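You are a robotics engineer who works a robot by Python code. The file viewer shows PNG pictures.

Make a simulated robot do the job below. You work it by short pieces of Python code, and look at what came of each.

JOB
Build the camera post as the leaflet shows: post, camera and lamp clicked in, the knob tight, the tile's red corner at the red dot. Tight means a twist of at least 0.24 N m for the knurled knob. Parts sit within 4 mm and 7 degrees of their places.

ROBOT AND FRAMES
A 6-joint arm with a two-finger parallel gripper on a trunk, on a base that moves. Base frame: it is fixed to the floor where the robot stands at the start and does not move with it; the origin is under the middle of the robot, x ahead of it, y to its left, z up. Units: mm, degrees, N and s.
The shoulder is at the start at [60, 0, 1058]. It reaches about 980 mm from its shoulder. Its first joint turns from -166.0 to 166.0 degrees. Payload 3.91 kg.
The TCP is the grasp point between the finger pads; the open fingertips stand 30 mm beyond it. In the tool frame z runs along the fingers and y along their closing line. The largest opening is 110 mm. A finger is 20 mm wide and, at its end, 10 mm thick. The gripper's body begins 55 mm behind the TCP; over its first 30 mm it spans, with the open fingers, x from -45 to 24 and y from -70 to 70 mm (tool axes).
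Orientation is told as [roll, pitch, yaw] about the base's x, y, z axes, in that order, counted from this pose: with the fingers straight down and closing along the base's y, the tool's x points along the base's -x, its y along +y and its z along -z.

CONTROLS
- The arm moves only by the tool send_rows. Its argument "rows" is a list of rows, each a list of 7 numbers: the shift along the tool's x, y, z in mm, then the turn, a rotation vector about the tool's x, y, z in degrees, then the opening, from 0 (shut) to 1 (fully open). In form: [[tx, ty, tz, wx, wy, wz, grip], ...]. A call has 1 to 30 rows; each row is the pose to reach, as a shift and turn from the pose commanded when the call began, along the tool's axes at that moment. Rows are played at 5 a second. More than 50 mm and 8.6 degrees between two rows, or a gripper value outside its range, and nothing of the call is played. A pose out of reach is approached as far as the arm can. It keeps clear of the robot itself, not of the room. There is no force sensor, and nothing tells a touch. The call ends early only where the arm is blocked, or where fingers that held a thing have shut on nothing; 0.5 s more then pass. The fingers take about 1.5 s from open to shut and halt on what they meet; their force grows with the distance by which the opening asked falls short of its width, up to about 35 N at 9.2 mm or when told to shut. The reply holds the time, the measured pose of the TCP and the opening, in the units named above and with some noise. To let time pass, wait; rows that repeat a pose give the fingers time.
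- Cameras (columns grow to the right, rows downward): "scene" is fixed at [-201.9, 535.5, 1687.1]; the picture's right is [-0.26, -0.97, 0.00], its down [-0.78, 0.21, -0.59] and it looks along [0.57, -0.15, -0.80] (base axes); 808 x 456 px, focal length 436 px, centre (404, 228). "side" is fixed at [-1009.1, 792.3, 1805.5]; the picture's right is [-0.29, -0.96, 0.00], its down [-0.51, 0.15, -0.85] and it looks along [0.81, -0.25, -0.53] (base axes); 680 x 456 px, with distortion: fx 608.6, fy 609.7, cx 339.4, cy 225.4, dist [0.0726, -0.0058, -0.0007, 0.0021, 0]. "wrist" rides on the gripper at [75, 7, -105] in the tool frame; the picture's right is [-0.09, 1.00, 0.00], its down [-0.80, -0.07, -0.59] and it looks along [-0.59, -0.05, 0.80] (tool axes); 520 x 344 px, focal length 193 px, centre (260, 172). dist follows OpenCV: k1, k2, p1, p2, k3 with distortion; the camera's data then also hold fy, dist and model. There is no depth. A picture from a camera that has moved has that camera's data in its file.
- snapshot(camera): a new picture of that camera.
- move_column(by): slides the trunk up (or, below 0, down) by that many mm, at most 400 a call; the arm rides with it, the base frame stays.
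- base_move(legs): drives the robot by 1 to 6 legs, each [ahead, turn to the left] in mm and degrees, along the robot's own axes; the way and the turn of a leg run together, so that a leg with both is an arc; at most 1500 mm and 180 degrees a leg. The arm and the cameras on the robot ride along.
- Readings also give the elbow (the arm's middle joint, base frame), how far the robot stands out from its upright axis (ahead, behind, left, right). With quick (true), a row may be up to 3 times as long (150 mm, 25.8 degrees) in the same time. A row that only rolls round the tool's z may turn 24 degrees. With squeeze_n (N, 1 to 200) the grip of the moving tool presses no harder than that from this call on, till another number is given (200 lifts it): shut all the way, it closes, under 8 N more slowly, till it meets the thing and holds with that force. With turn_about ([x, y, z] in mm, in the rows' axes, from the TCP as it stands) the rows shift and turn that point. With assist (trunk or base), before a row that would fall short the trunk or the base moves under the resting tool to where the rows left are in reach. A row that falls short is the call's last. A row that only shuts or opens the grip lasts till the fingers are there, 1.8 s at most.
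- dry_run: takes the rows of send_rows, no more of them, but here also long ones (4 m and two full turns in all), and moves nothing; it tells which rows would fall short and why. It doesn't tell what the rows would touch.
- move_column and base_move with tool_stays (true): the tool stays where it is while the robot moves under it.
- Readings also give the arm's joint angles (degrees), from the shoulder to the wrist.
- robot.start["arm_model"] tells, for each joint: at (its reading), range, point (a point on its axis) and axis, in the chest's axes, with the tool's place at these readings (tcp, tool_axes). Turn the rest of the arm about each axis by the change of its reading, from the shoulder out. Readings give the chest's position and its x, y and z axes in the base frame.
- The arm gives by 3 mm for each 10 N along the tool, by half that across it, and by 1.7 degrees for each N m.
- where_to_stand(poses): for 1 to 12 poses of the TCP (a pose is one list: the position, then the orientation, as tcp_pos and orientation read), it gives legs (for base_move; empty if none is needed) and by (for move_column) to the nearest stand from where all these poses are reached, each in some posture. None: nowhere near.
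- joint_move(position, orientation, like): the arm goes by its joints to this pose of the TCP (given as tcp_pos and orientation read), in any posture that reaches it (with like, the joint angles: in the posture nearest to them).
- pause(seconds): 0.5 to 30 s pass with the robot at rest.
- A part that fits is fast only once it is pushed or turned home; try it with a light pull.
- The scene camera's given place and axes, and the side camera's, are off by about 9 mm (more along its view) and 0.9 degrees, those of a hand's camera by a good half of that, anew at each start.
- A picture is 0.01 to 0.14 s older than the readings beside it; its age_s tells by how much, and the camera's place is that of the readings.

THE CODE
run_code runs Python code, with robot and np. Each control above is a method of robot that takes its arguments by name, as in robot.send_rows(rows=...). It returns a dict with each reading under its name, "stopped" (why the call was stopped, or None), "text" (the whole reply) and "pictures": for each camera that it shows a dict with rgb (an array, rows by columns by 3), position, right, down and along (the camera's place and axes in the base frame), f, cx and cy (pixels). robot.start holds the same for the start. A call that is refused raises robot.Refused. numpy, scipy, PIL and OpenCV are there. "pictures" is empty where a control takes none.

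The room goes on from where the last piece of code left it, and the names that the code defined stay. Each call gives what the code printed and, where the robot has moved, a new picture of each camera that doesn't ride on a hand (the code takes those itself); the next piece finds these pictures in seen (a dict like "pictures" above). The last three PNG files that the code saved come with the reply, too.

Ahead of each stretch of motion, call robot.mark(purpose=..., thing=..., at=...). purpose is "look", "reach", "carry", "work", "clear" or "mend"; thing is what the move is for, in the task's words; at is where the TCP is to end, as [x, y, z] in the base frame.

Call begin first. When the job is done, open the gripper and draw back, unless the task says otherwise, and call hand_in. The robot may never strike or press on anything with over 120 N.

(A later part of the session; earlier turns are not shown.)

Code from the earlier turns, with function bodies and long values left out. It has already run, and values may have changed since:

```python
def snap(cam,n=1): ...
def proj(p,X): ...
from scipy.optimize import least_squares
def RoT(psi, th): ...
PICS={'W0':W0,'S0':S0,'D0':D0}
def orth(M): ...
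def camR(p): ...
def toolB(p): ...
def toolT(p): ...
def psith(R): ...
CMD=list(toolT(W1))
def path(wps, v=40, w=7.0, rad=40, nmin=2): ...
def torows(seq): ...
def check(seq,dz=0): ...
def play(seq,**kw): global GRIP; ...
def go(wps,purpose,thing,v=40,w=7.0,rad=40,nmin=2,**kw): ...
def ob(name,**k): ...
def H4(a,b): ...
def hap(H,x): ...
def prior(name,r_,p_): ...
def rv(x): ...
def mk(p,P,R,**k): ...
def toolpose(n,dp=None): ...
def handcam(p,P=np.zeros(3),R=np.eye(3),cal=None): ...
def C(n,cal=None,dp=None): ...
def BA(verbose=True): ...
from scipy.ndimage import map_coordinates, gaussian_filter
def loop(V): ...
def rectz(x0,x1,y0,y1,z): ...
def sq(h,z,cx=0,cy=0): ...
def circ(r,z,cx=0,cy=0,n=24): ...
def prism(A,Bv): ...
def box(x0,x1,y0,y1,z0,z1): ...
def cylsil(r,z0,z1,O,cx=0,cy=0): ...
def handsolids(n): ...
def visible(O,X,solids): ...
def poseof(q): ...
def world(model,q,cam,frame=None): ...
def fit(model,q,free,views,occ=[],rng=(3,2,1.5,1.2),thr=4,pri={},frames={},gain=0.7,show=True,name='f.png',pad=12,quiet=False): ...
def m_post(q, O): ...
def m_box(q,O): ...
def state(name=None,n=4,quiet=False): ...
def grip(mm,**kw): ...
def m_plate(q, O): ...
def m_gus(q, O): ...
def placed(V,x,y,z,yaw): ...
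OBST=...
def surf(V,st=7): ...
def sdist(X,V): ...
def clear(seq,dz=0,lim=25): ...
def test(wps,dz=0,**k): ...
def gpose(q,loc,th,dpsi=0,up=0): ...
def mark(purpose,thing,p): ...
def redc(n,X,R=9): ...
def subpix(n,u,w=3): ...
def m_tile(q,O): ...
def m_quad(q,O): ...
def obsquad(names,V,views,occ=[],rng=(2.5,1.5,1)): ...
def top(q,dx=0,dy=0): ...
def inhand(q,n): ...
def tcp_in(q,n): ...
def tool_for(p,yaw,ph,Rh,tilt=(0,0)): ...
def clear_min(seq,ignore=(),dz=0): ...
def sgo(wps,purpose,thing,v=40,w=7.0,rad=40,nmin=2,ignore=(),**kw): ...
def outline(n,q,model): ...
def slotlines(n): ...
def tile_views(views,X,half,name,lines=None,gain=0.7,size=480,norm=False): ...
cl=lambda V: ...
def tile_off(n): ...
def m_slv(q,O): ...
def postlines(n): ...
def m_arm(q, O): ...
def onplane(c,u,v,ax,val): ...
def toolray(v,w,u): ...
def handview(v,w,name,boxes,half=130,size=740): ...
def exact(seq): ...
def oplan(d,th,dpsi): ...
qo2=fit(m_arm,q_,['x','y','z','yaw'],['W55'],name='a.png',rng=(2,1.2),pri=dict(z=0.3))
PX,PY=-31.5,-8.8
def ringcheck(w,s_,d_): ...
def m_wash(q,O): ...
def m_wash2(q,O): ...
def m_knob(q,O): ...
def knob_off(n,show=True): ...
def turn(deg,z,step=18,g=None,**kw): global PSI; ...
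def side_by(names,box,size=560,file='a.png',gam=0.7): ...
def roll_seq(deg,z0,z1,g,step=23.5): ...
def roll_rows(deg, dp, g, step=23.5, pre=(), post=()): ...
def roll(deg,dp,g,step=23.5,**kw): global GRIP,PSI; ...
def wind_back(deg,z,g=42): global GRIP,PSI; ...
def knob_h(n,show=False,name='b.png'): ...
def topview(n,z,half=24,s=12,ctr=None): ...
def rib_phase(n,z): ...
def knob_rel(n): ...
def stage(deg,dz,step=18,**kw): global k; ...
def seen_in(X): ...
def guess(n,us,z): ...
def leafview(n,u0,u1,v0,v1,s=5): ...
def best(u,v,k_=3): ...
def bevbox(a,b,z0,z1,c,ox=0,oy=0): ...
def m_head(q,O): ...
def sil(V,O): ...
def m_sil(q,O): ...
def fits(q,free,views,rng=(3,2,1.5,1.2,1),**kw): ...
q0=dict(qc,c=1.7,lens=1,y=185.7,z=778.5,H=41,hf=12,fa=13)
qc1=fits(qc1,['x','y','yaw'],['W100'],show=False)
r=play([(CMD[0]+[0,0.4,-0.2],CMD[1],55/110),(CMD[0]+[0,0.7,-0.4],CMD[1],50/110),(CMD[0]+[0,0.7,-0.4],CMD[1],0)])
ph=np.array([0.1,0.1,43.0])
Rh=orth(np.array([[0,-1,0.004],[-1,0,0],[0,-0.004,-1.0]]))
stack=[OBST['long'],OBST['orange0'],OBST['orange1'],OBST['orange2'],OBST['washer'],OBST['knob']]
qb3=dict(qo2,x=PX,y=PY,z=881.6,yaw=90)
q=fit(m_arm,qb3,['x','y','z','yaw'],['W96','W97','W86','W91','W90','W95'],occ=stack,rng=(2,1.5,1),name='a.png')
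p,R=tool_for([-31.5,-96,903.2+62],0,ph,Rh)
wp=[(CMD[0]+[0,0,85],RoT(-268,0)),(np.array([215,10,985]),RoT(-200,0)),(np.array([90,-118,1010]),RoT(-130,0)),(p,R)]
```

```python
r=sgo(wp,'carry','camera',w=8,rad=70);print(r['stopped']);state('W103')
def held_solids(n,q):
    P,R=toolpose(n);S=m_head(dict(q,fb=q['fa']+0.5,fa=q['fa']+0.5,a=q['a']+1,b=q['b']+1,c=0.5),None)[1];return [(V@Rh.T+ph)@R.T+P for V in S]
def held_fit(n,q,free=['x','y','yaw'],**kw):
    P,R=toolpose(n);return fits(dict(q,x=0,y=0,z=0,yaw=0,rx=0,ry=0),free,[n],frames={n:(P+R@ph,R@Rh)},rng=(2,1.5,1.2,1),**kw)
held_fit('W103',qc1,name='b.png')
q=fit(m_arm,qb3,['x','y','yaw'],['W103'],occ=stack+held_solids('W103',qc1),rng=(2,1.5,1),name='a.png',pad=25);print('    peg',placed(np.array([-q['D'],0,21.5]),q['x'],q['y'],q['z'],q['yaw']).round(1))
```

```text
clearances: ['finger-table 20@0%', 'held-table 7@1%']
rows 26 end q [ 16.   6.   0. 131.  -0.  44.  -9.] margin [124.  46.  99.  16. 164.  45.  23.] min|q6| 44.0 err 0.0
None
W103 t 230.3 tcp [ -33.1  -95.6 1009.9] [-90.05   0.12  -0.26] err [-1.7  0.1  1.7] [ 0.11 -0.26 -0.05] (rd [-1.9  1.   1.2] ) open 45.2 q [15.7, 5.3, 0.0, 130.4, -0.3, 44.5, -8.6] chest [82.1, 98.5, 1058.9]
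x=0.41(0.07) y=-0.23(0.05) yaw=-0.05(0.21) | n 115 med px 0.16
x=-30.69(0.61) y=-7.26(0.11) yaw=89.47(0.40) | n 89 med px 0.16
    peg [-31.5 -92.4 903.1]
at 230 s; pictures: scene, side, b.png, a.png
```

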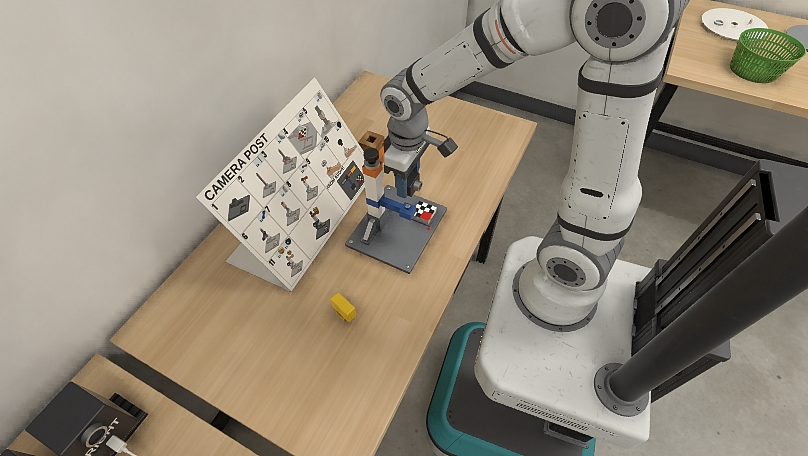

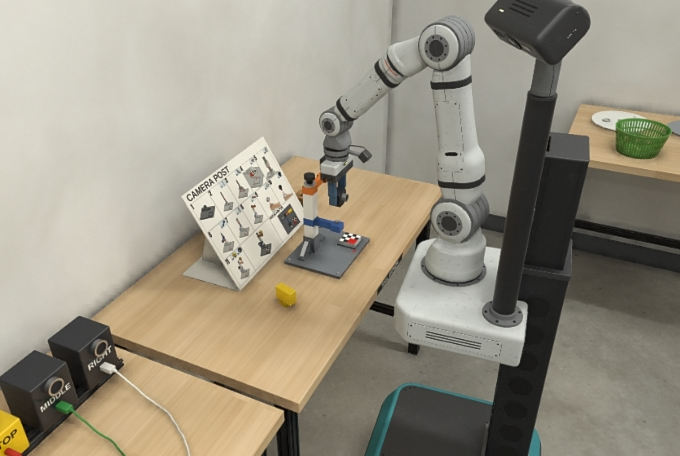

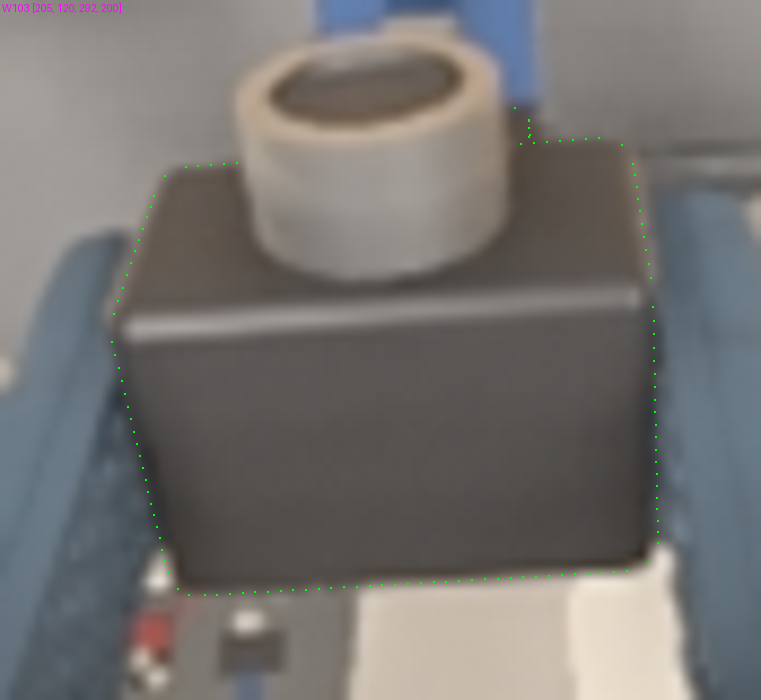

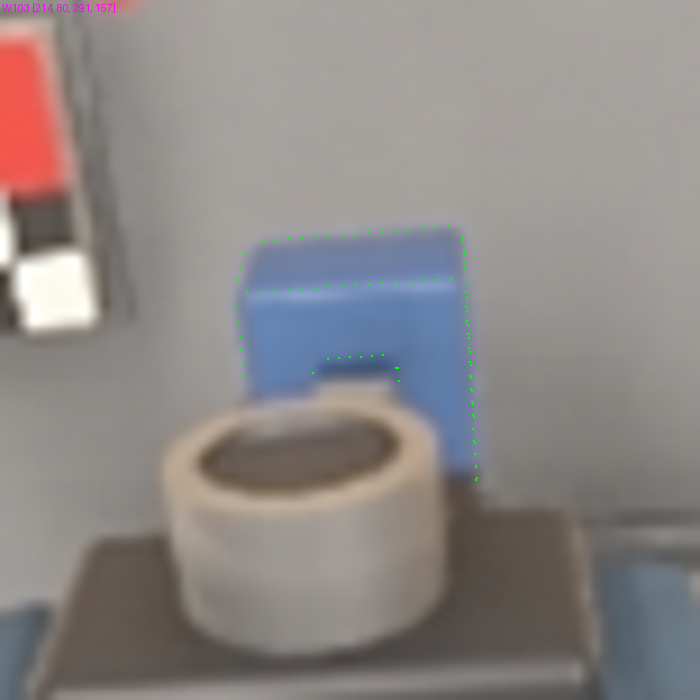

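```python
ph=ph+Rh@np.array([0.2,-0.2,0]);print(ph)
PEG=np.array([-31.6,-93.2])
p,R=tool_for([*PEG,920.0],0,ph,Rh)
r=sgo([(p,R)],'carry','camera',v=20);print(r['stopped']);state('W104')
P,R_=toolpose('W104');print('foot',(P+R_@ph).round(2))
def m_end(q,O):
    E,S=box(-q['e'],q['e'],-q['e'],q['e'],0,q['He']);e,s_=box(-q['p'],q['p'],-q['p'],q['p'],q['He'],q['He']+q['Hp']);return E+e,[S,s_]
qe=dict(x=PEG[0],y=PEG[1],z=881.6,yaw=0,e=14.83,He=21.5,p=5.42,Hp=9.46)
q=fit(m_end,qe,['x','y'],['W104'],occ=held_solids('W104',qc1),rng=(2,1.5,1),name='a.png',pad=25)
q=fit(m_end,qe,['x','y','z'],['W104','W103'],occ=held_solids('W104',qc1)[1:]+held_solids('W103',qc1),rng=(2,1.5,1),show=False)
PICS['S104']=snap('scene',8);PICS['D104']=snap('side',8)
ls=[(np.array(e)@Rh.T+ph)@R_.T+P for e in box(-13,13,-13,13,0,12)[0]]+[np.array(e)+[*PEG,881.6] for e in m_end(qe,None)[0]]
tile_views(['S104','D104'],np.r_[PEG,920],55,'b.png',lines=ls,size=740)
```

```text
[ 0.2999984  -0.1        43.00079999]
clearances: ['body-orange0 22@97%', 'body-washer 20@98%', 'body-knob 20@98%', 'finger-blue3 21@88%', 'held-blue1 18@96%', 'held-blue2 18@95%', 'held-blue3 8@95%']
rows 4 end q [ 16.  11.   0. 133.  -0.  36.  -9.] margin [148.  90.  99.  14. 164.  72. 163.] min|q6| 36.0 err 0.0
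None
W104 t 231.5 tcp [-31.6 -93.9 962.5] [-90.17   0.3   -0.17] err [ 0.1 -1.2 -0.5] [-0.07 -0.17 -0.17] (rd [ 0.6 -1.2 -0.9] ) open 45.2 q [15.9, 11.1, 0.0, 132.7, -0.4, 36.5, -8.6] chest [82.3, 98.7, 1058.9]
foot [-31.41 -94.44 919.51]
x=-31.69(0.07) y=-93.63(0.09) | n 51 med px 0.1
x=-31.56(0.07) y=-91.11(0.59) z=874.55(1.66) | n 77 med px 0.14
at 232 s; pictures: scene, side, a.png, b.png
```

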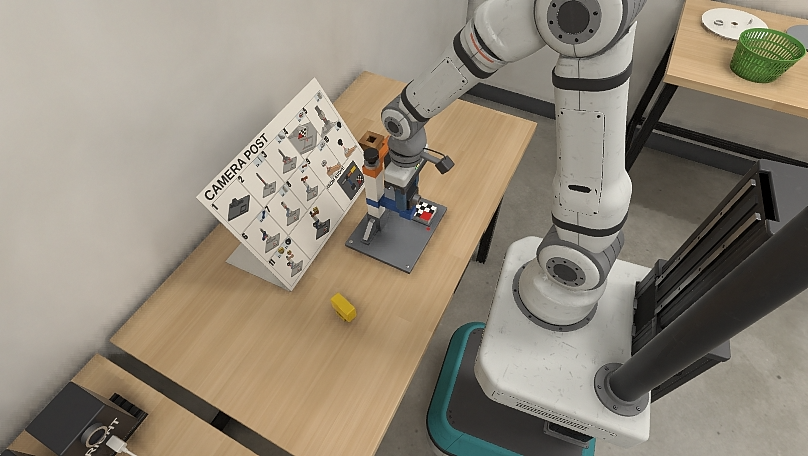

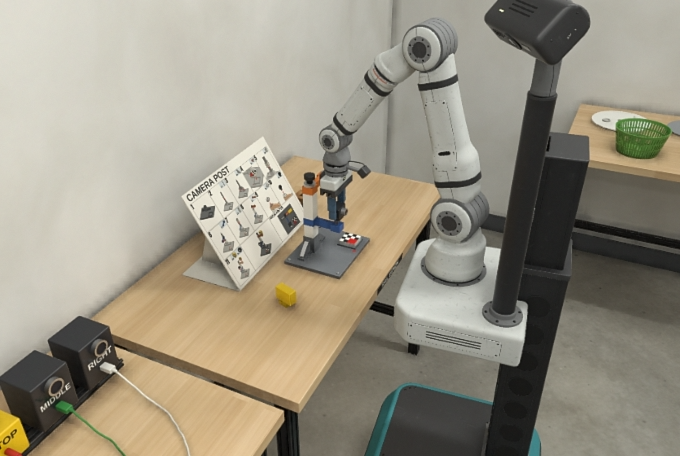

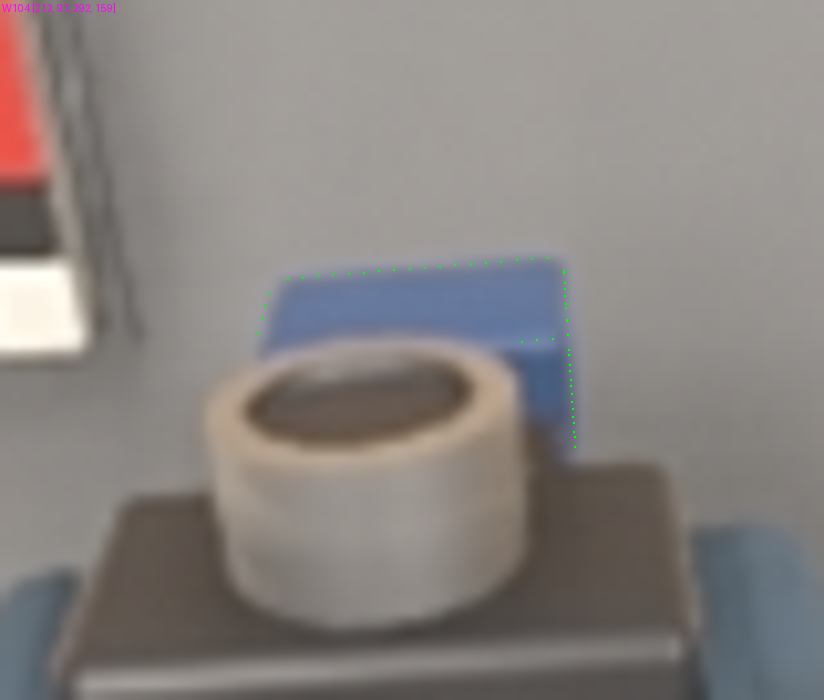

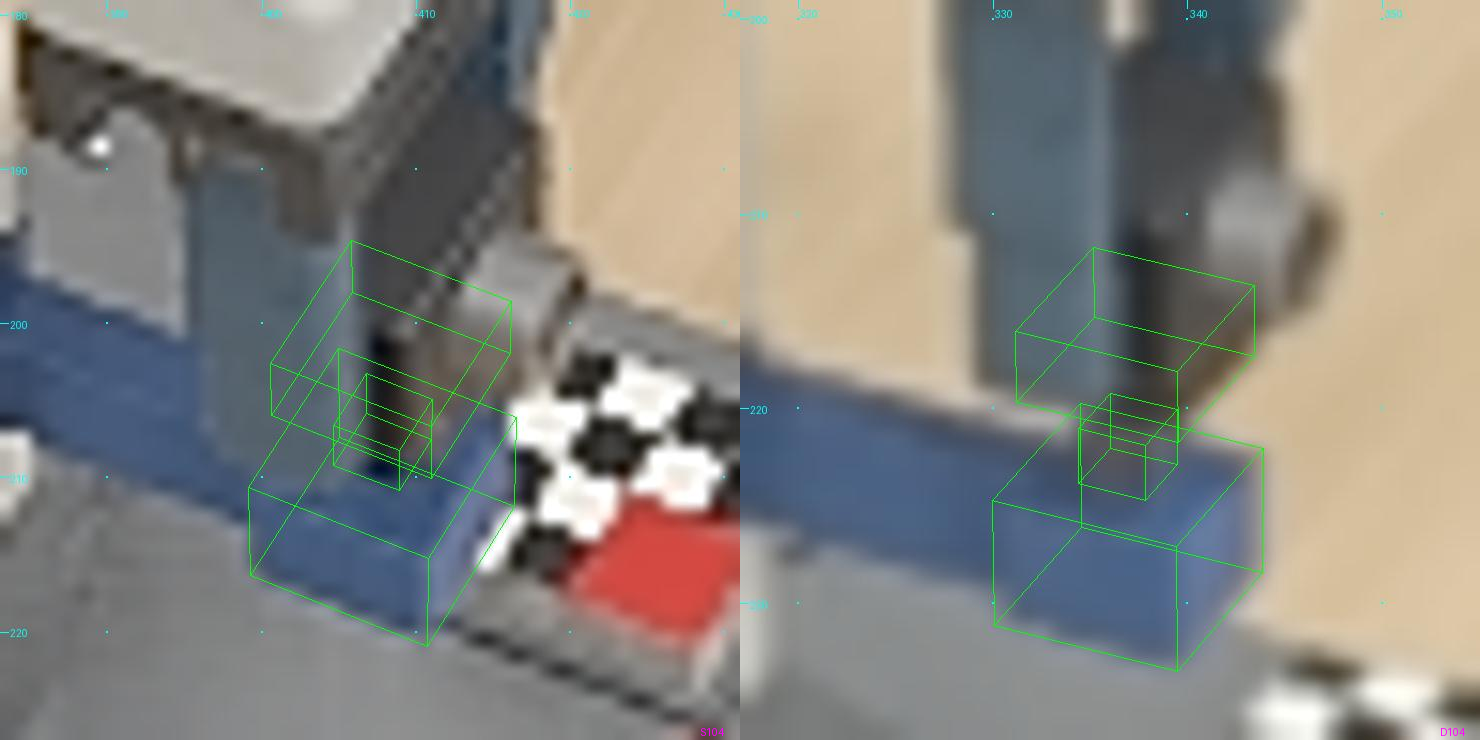

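```python
PEG=np.array([-31.7,-93.4])
def down(z,name,q,v=5,purpose='carry',thing='camera',yaw=0,nmin=1):
    p,R=tool_for([*PEG,z],yaw,ph,Rh)
    r=go([(p,R)],purpose,thing,v=v,nmin=nmin);state(name)
    P,R_=toolpose(name);print(r['stopped'],'foot',(P+R_@ph).round(2),'cmd z',z)
    print('  in hand:',end=' ');held_fit(name,q,name='b.png')
    return (P+R_@ph)
f=down(907.5,'W105',qc1)
q=fit(m_end,qe,['x','y'],['W105'],occ=held_solids('W105',qc1),rng=(2,1.5,1),name='a.png',pad=25)
```

```text
rows 5 end q [ 16.  13.   0. 133.  -0.  34.  -9.] margin [148.  95.  99.  14. 164.  79. 163.] min|q6| 34.0 err 0.0
W105 t 232.9 tcp [-32.6 -94.  950.6] [-90.17   0.21  -0.2 ] err [-0.8 -1.1  0.1] [ 0.02 -0.2  -0.17] (rd [-1.5 -0.7  0. ] ) open 45.2 q [15.8, 12.5, 0.0, 133.4, -0.4, 34.2, -8.5] chest [82.3, 98.7, 1058.9]
None foot [-32.36 -94.49 907.62] cmd z 907.5
  in hand: x=0.21(0.07) y=-0.02(0.06) yaw=-0.01(0.21) | n 115 med px 0.2
x=-32.05(0.10) y=-93.46(0.12) | n 32 med px 0.1
at 233 s; pictures: scene, side, b.png, a.png
```

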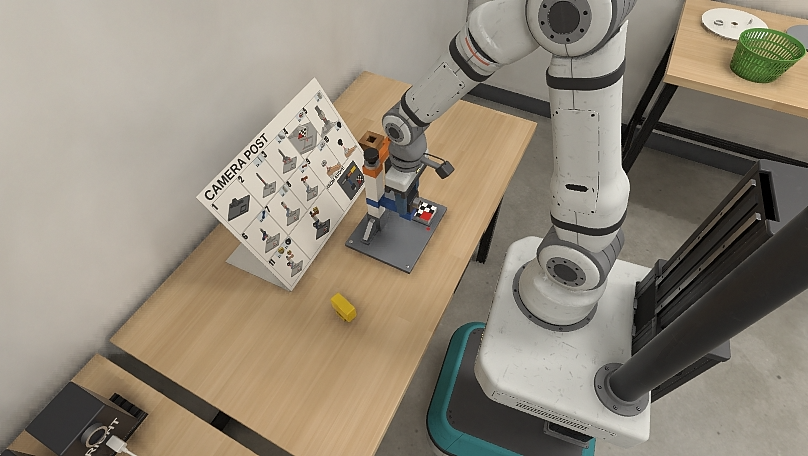

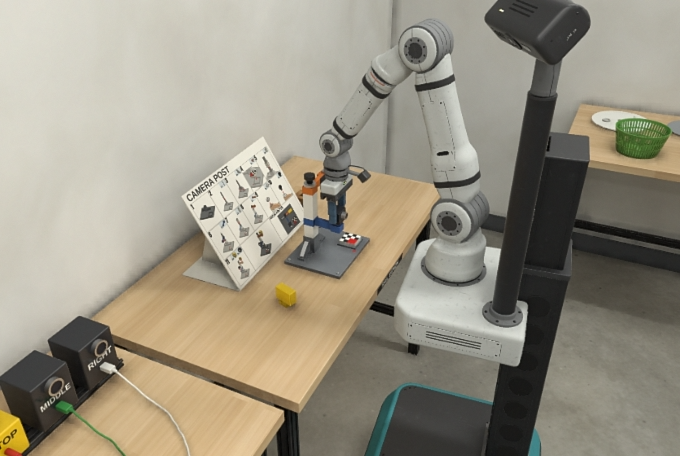

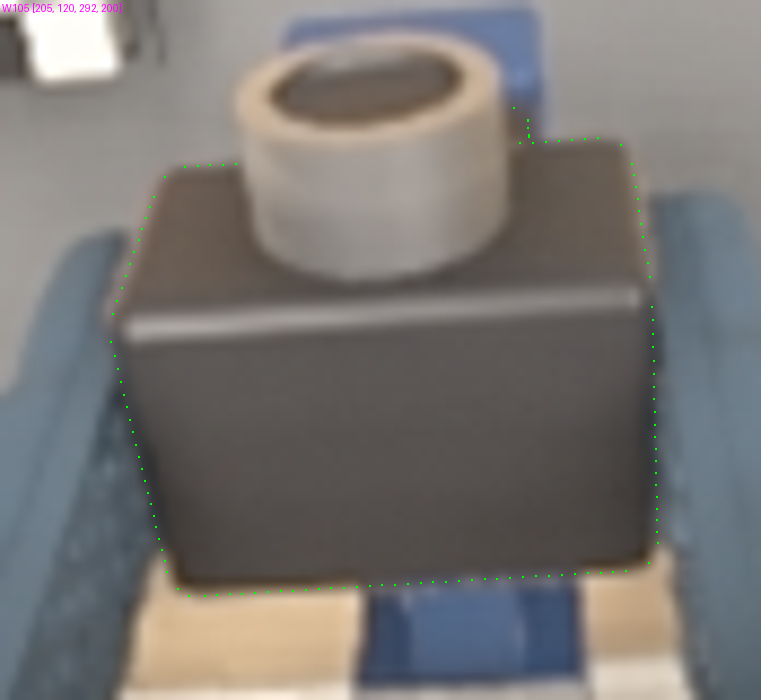

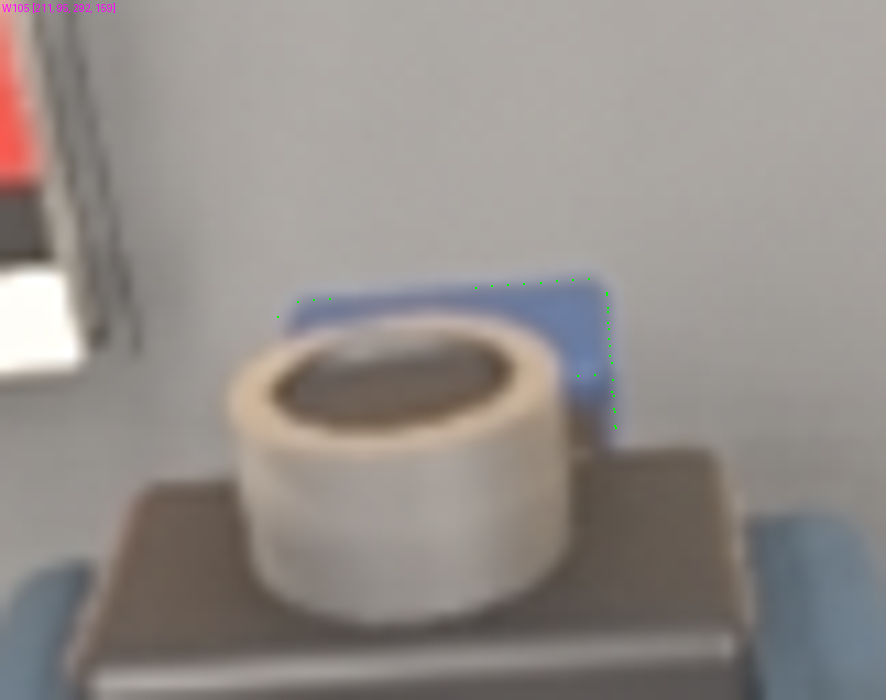

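```python
f=down(897.0,'W106',qc1,v=4,purpose='work')
q=fit(m_end,qe,['x','y'],['W106'],occ=held_solids('W106',qc1),rng=(2,1.5,1),name='a.png',pad=25)
```

```text
rows 5 end q [ 16.  14.   0. 134.  -0.  32.  -9.] margin [148.  97.  99.  13. 164.  81. 163.] min|q6| 32.0 err 0.0
W106 t 234.2 tcp [-31.9 -94.2 942.8] [-90.07  -0.05  -0.08] err [-0.1 -1.3  2.8] [ 0.28 -0.08 -0.07] (rd [ 0.3 -1.2  2.3] ) open 45.2 q [16.0, 13.6, 0.0, 133.7, -0.2, 32.7, -8.9] chest [81.8, 98.3, 1059.0]
None foot [-31.7  -94.49 899.83] cmd z 897.0
  in hand: x=0.19(0.07) y=-0.01(0.05) yaw=-0.03(0.21) | n 115 med px 0.19
x=-31.56(0.08) y=-94.79(0.16) | n 24 med px 0.1
at 234 s; pictures: scene, side, b.png, a.png
```

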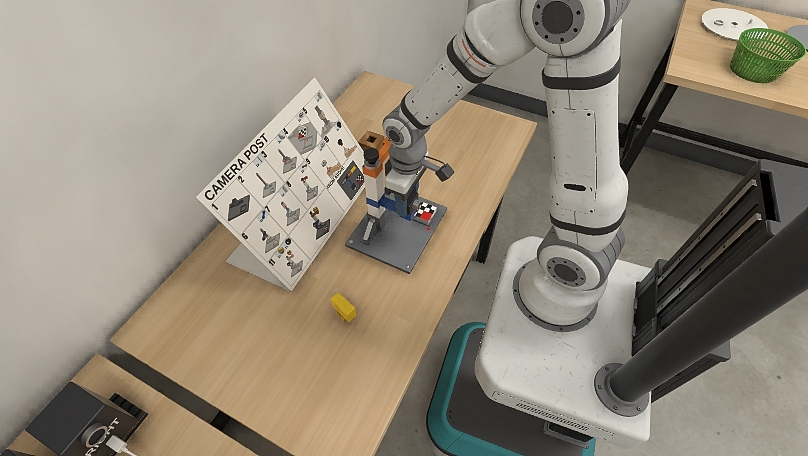

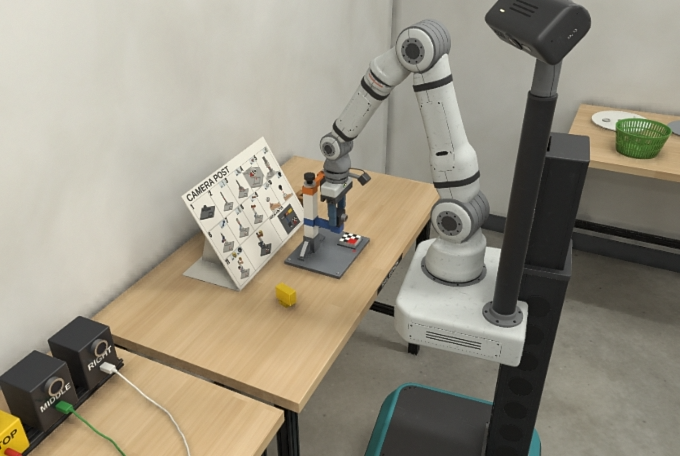

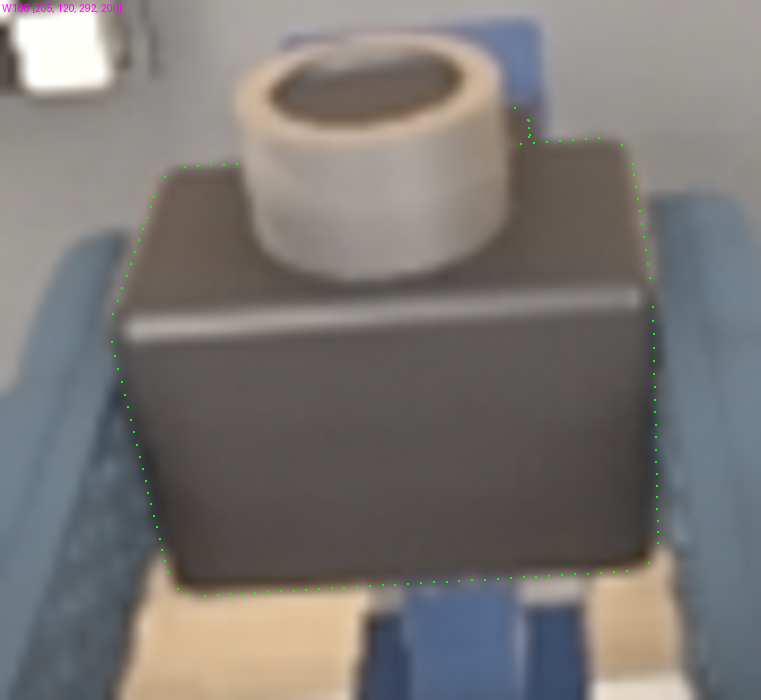

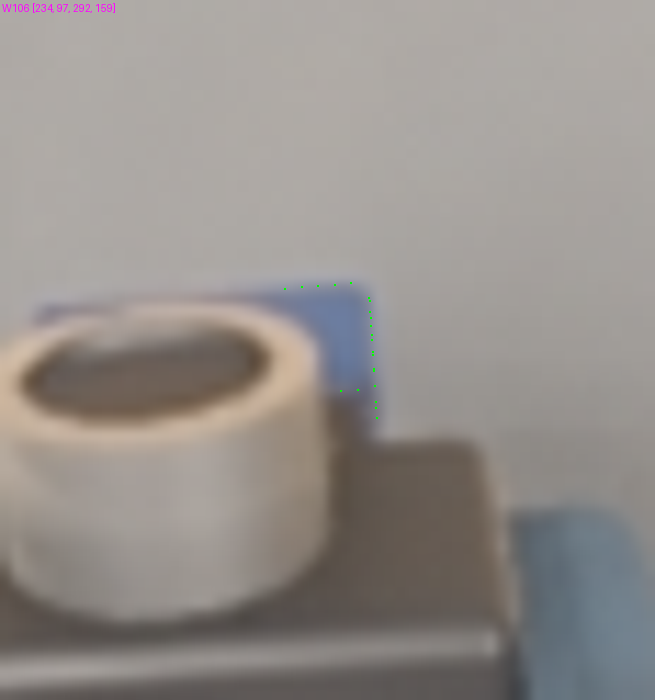

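```python
PICS['S106']=snap('scene',8);PICS['D106']=snap('side',8)
import cv2
def shift(a,b,X,h=7):
    c=C(a);u=proj(c,np.array([X],float))[0];x0,y0=int(u[0]),int(u[1])
    A=PICS[a]['rgb'];Bm=PICS[b]['rgb'];yy,xx=np.mgrid[y0-h:y0+h+1,x0-h:x0+h+1]
    def f(d): return np.concatenate([(map_coordinates(Bm[y0-20:y0+21,x0-20:x0+21,k_],[yy+d[1]-y0+20,xx+d[0]-x0+20],order=3)*d[2]-A[yy,xx,k_]).ravel() for k_ in range(3)])
    r=least_squares(f,[0.01,0.01,1],loss='soft_l1',f_scale=5,diff_step=1e-2);return (r.x[:2]*((np.array(X)-c['position'])@c['along'])/c['f']).round(2)
for nm,X in (('orange end',[53,-9,995]),('knob',[-31.5,-2,1030]),('long',[-40,-2,985]),('blue ring',[-40,-2,895]),('blue end',[-46,-100,878]),('gusset',[-75,-9,815])):
    print(nm,shift('S104','S106',X,4),shift('D104','D106',X,4))
tile_views(['D104','D106'],np.r_[-31.5,-50,930],130,'a.png',size=740)
side_by(['W104','W105','W106'],(200,90,320,240),file='b.png')
```

```text
orange end [-0.97 -0.91] [-3.3  -4.66]
knob [0.02 0.05] [ 0.18 -0.01]
long [0.06 0.05] [ 0.63 -0.07]
blue ring [ 1.72 -0.02] [ 0.72 -0.5 ]
blue end [0.84 1.54] [0.16 1.86]
gusset [-0.01  0.01] [ 0.01 -0.06]
at 234 s; pictures: a.png, b.png
```

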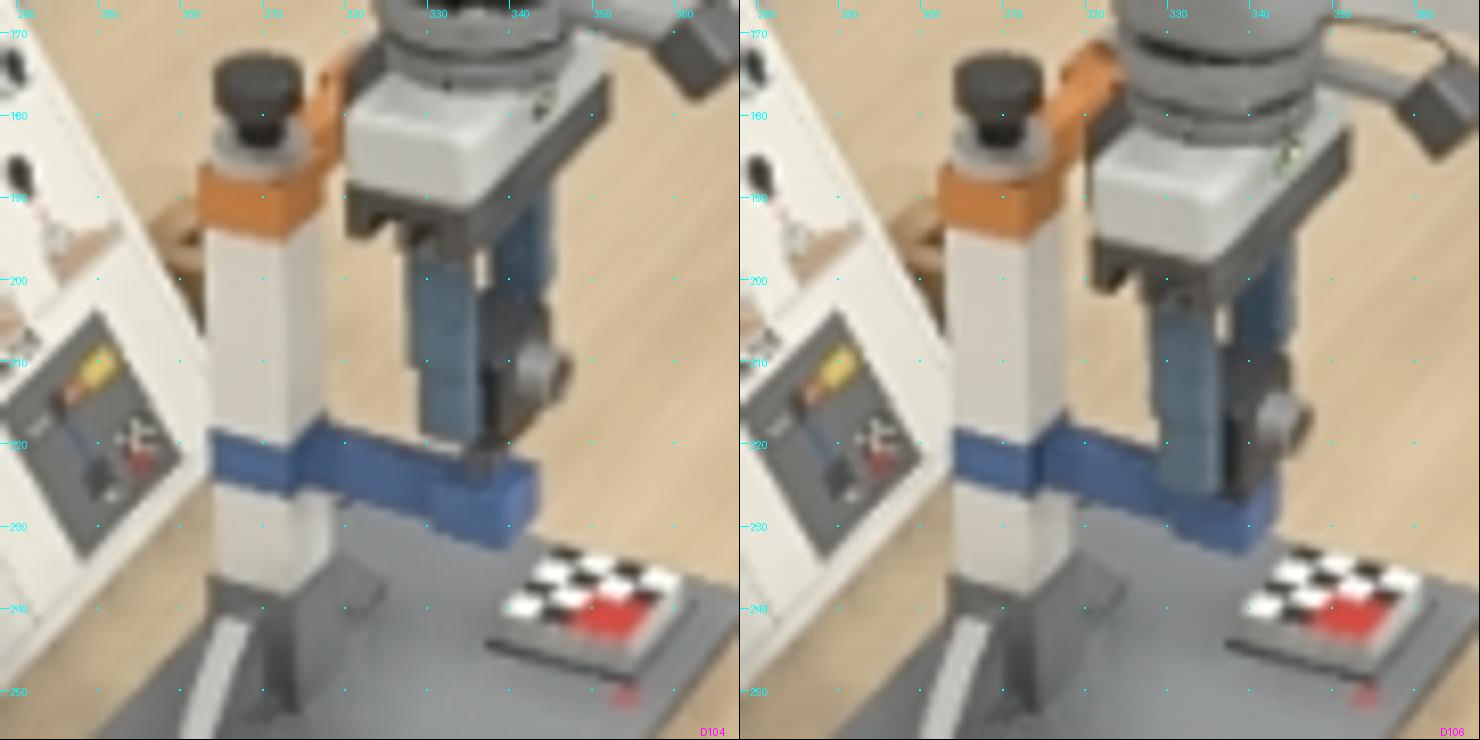

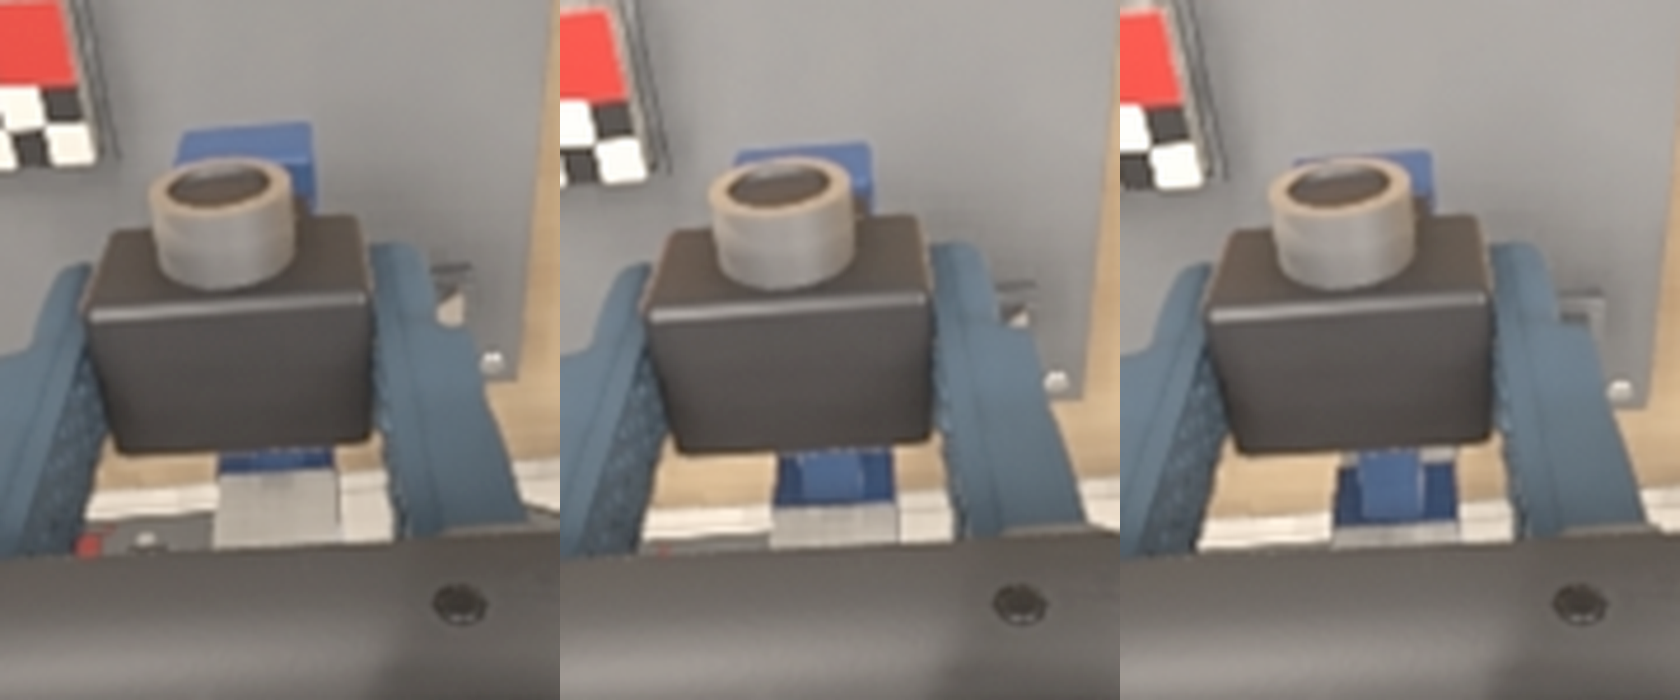

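```python
f=down(891.0,'W107',qc1,v=4,purpose='work')
def rel_end(n,q_):
    P,R_=toolpose(n);ft=P+R_@ph
    q=fit(m_end,dict(qe,x=ft[0],y=ft[1],z=ft[2]-21.5),['x','y'],[n],occ=held_solids(n,q_),rng=(2,1.5,1),show=False,quiet=True);print(n,'block rel foot',round(q['x']-ft[0],2),round(q['y']-ft[1],2))
for n in ['W105','W106','W107']: rel_end(n,qc1)
side_by(['W105','W106','W107'],(225,110,285,160),file='a.png')
```

```text
rows 3 end q [ 16.  15.   0. 134.  -0.  31.  -9.] margin [148.  98.  99.  13. 164.  83. 163.] min|q6| 31.0 err 0.0
W107 t 235.0 tcp [-31.2 -94.4 942. ] [-90.08  -0.58  -0.06] err [ 0.6 -1.5  8. ] [ 0.81 -0.06 -0.08] (rd [-0.1 -0.5  8.5] ) open 45.2 q [16.1, 13.6, 0.0, 134.0, 0.0, 31.9, -9.3] chest [81.5, 97.1, 1057.3]
None foot [-31.1  -94.25 899.02] cmd z 891.0
  in hand: x=0.18(0.07) y=0.02(0.05) yaw=-0.02(0.21) | n 115 med px 0.17
W105 block rel foot 0.28 -0.69
W106 block rel foot 0.18 1.05
W107 block rel foot 0.22 1.3
at 235 s; pictures: scene, side, b.png, a.png
```

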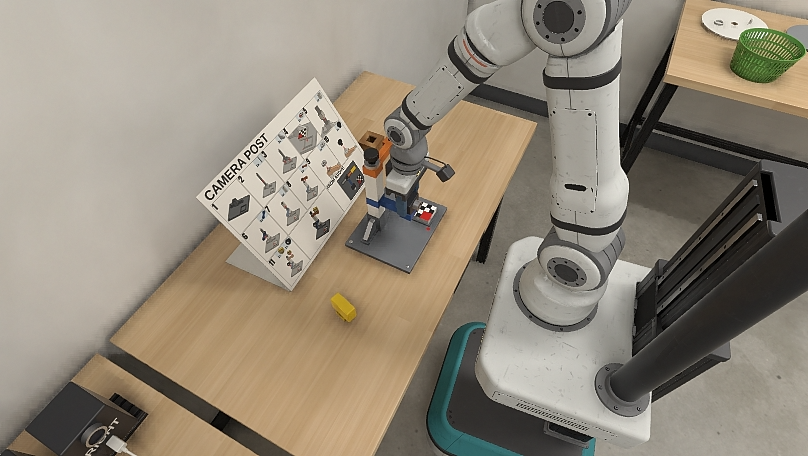

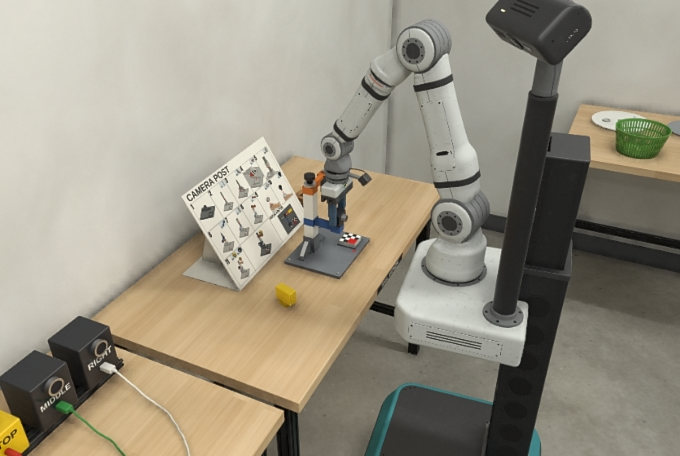

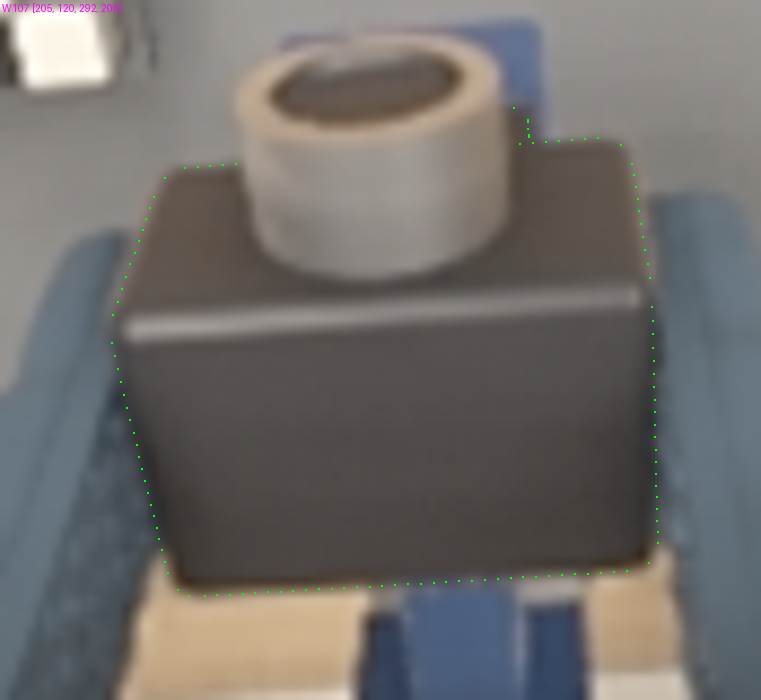

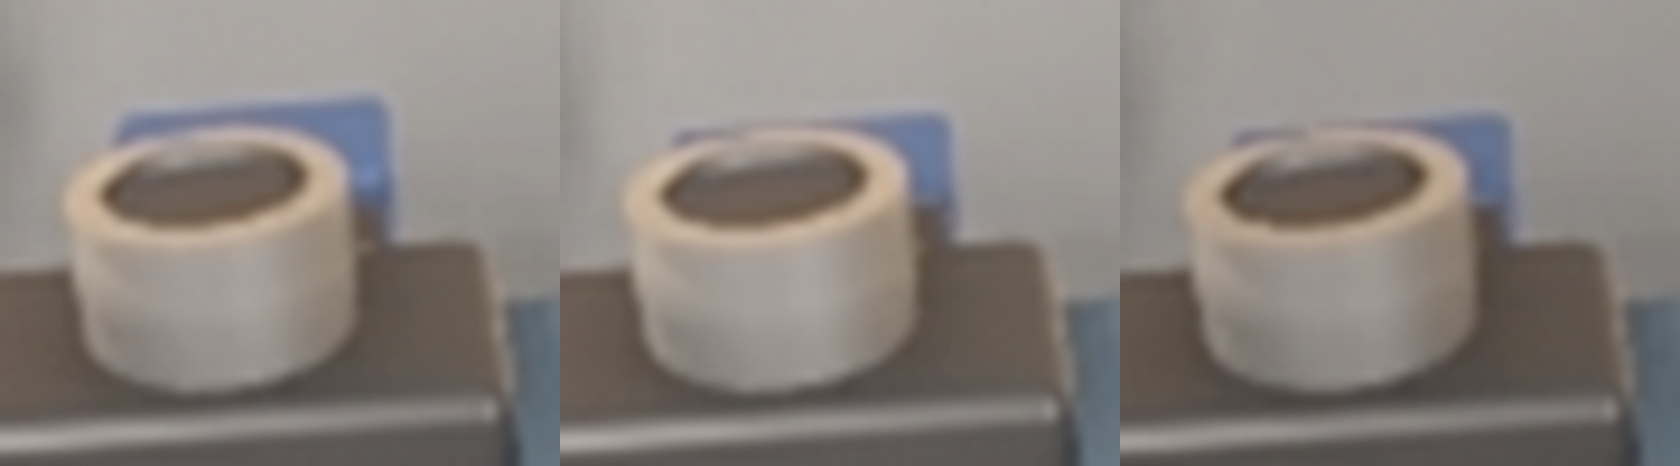

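```python
f=down(907.5,'W108',qc1,v=4,purpose='work')
rel_end('W108',qc1)
side_by(['W105','W107','W108'],(225,110,285,160),file='a.png')
```

```text
rows 6 end q [ 16.  13.   0. 133.  -0.  35.  -9.] margin [148.  97.  99.  13. 164.  80. 163.] min|q6| 32.0 err 0.0
W108 t 236.5 tcp [-32.4 -93.3 950.2] [-90.08   0.19  -0.02] err [-0.6 -0.4 -0.3] [ 0.04 -0.02 -0.08] (rd [-1.2 -0.  -0.6] ) open 45.2 q [15.9, 12.6, 0.0, 133.3, 0.0, 34.3, -9.0] chest [82.4, 98.1, 1058.1]
None foot [-32.24 -93.75 907.23] cmd z 907.5
  in hand: x=0.21(0.07) y=-0.00(0.06) yaw=0.03(0.22) | n 113 med px 0.18
W108 block rel foot 0.34 -0.92
at 237 s; pictures: scene, side, b.png, a.png
```

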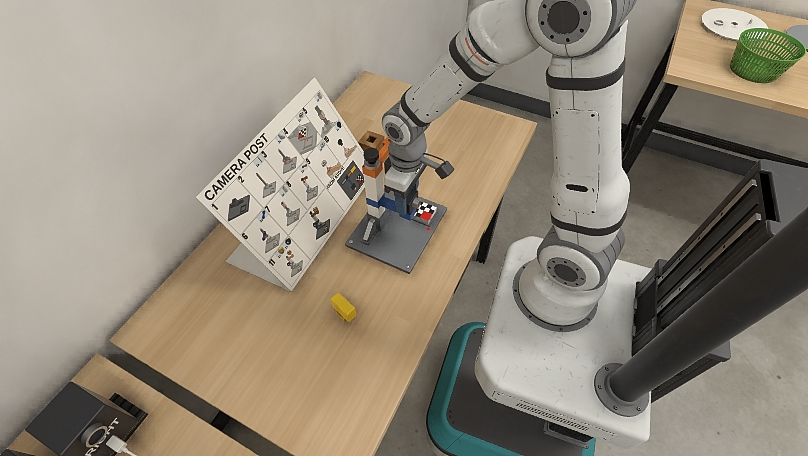

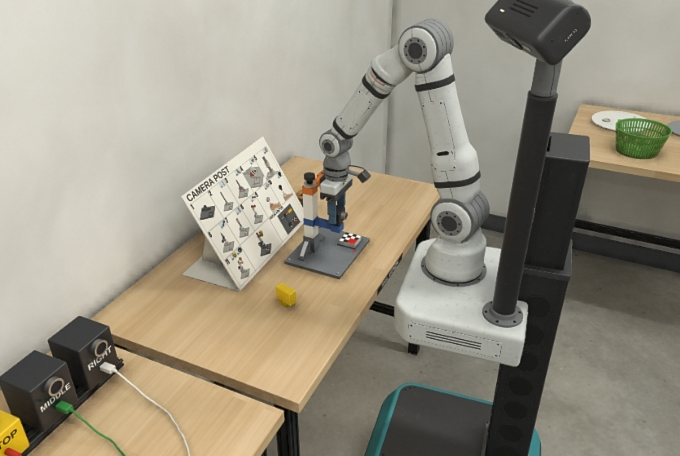

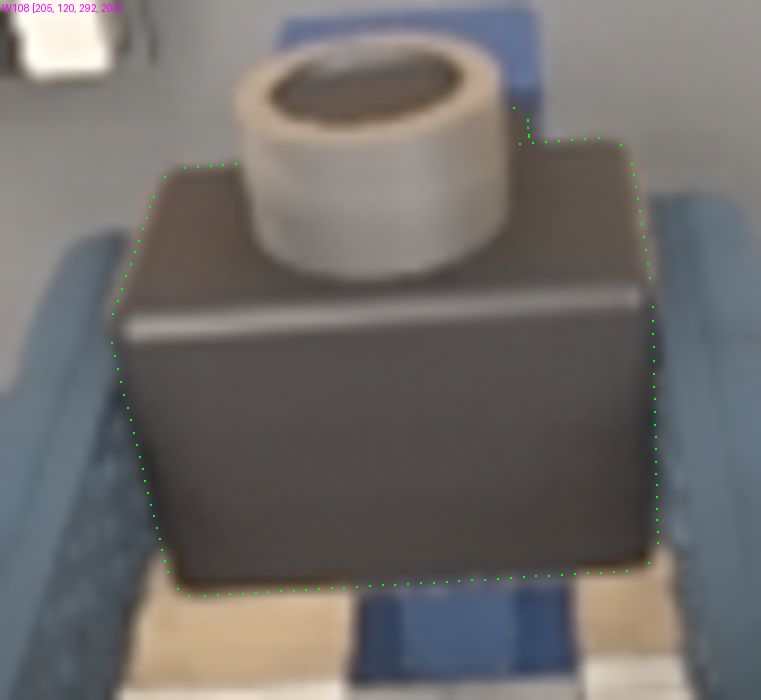

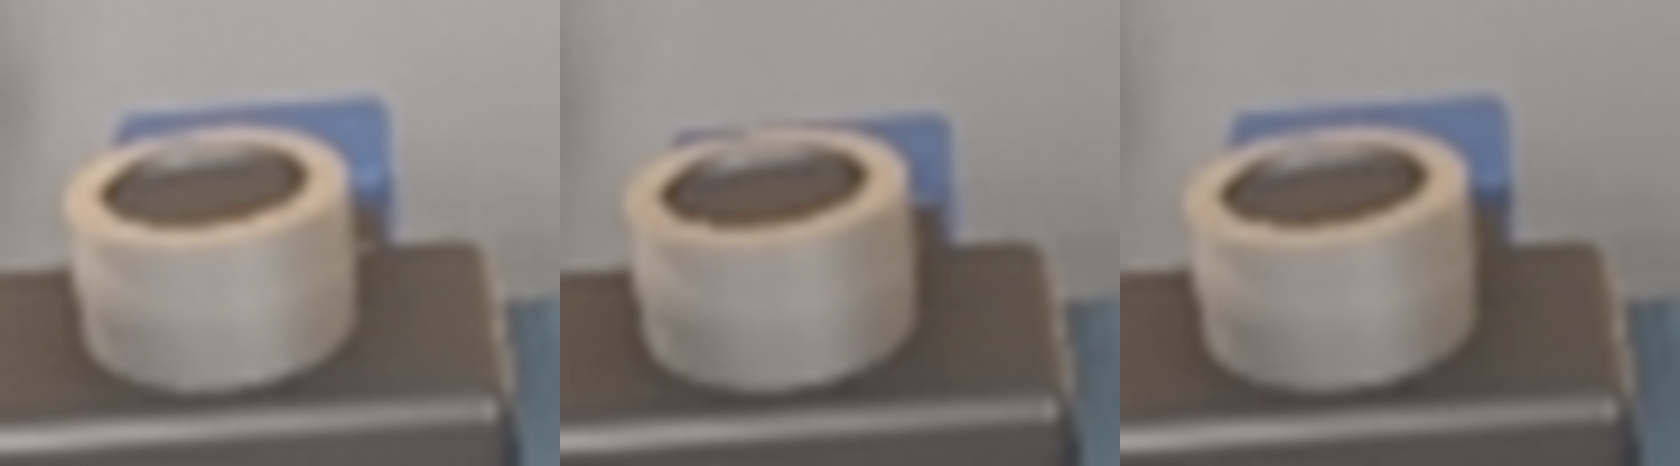

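```python
for n in ['W8','Wp984','Wp977','Wp972','Wpull']:
    P,R_=toolpose(n);print(n,P.round(2),psith(R_),PICS[n].get('cmd',[np.zeros(3)])[0].round(1))
PICS['S108']=snap('scene',8);PICS['D108']=snap('side',8)
for nm,X in (('knob',[-31.5,-2,1030]),('blue end',[-46,-100,876]),('blue end2',[-40,-108,874]),('blue mid',[-38,-50,880])):
    print(nm,shift('S104','S106',X,3),shift('D104','D106',X,3),'|',shift('S104','S108',X,3),shift('D104','D108',X,3))
tile_views(['D99','D104','D106','D108'],np.r_[-31.5,-80,905],45,'a.png',size=740)
```

```text
W8 [-29.89  -8.22 995.14] [-89.98   0.27   0.46] [-30.3  -7.  996. ]
Wp984 [-30.73  -8.13 984.2 ] [-90.05   0.27   0.46] [-31.   -6.8 984. ]
Wp977 [-31.27  -7.7  982.79] [-89.92   0.43   0.14] [-31.   -6.8 977. ]
Wp972 [-31.14  -7.7  982.79] [-89.91   0.43   0.14] [-31.   -6.8 972.5]
Wpull [-31.24  -7.9  982.96] [-89.89   0.46   0.12] [-31.   -6.8 985.8]
knob [0.11 0.19] [0.21 0.  ] | [0.   0.03] [ 0.12 -0.08]
blue end [1.28 1.95] [0.46 1.89] | [-0.61  0.39] [-0.33  0.17]
blue end2 [0.67 0.44] [0.05 0.12] | [-0.14  0.06] [-0.03  0.05]
blue mid [-0.31  0.03] [-0.89  0.47] | [-0.13  0.  ] [-0.4   0.09]
at 237 s; pictures: a.png
```

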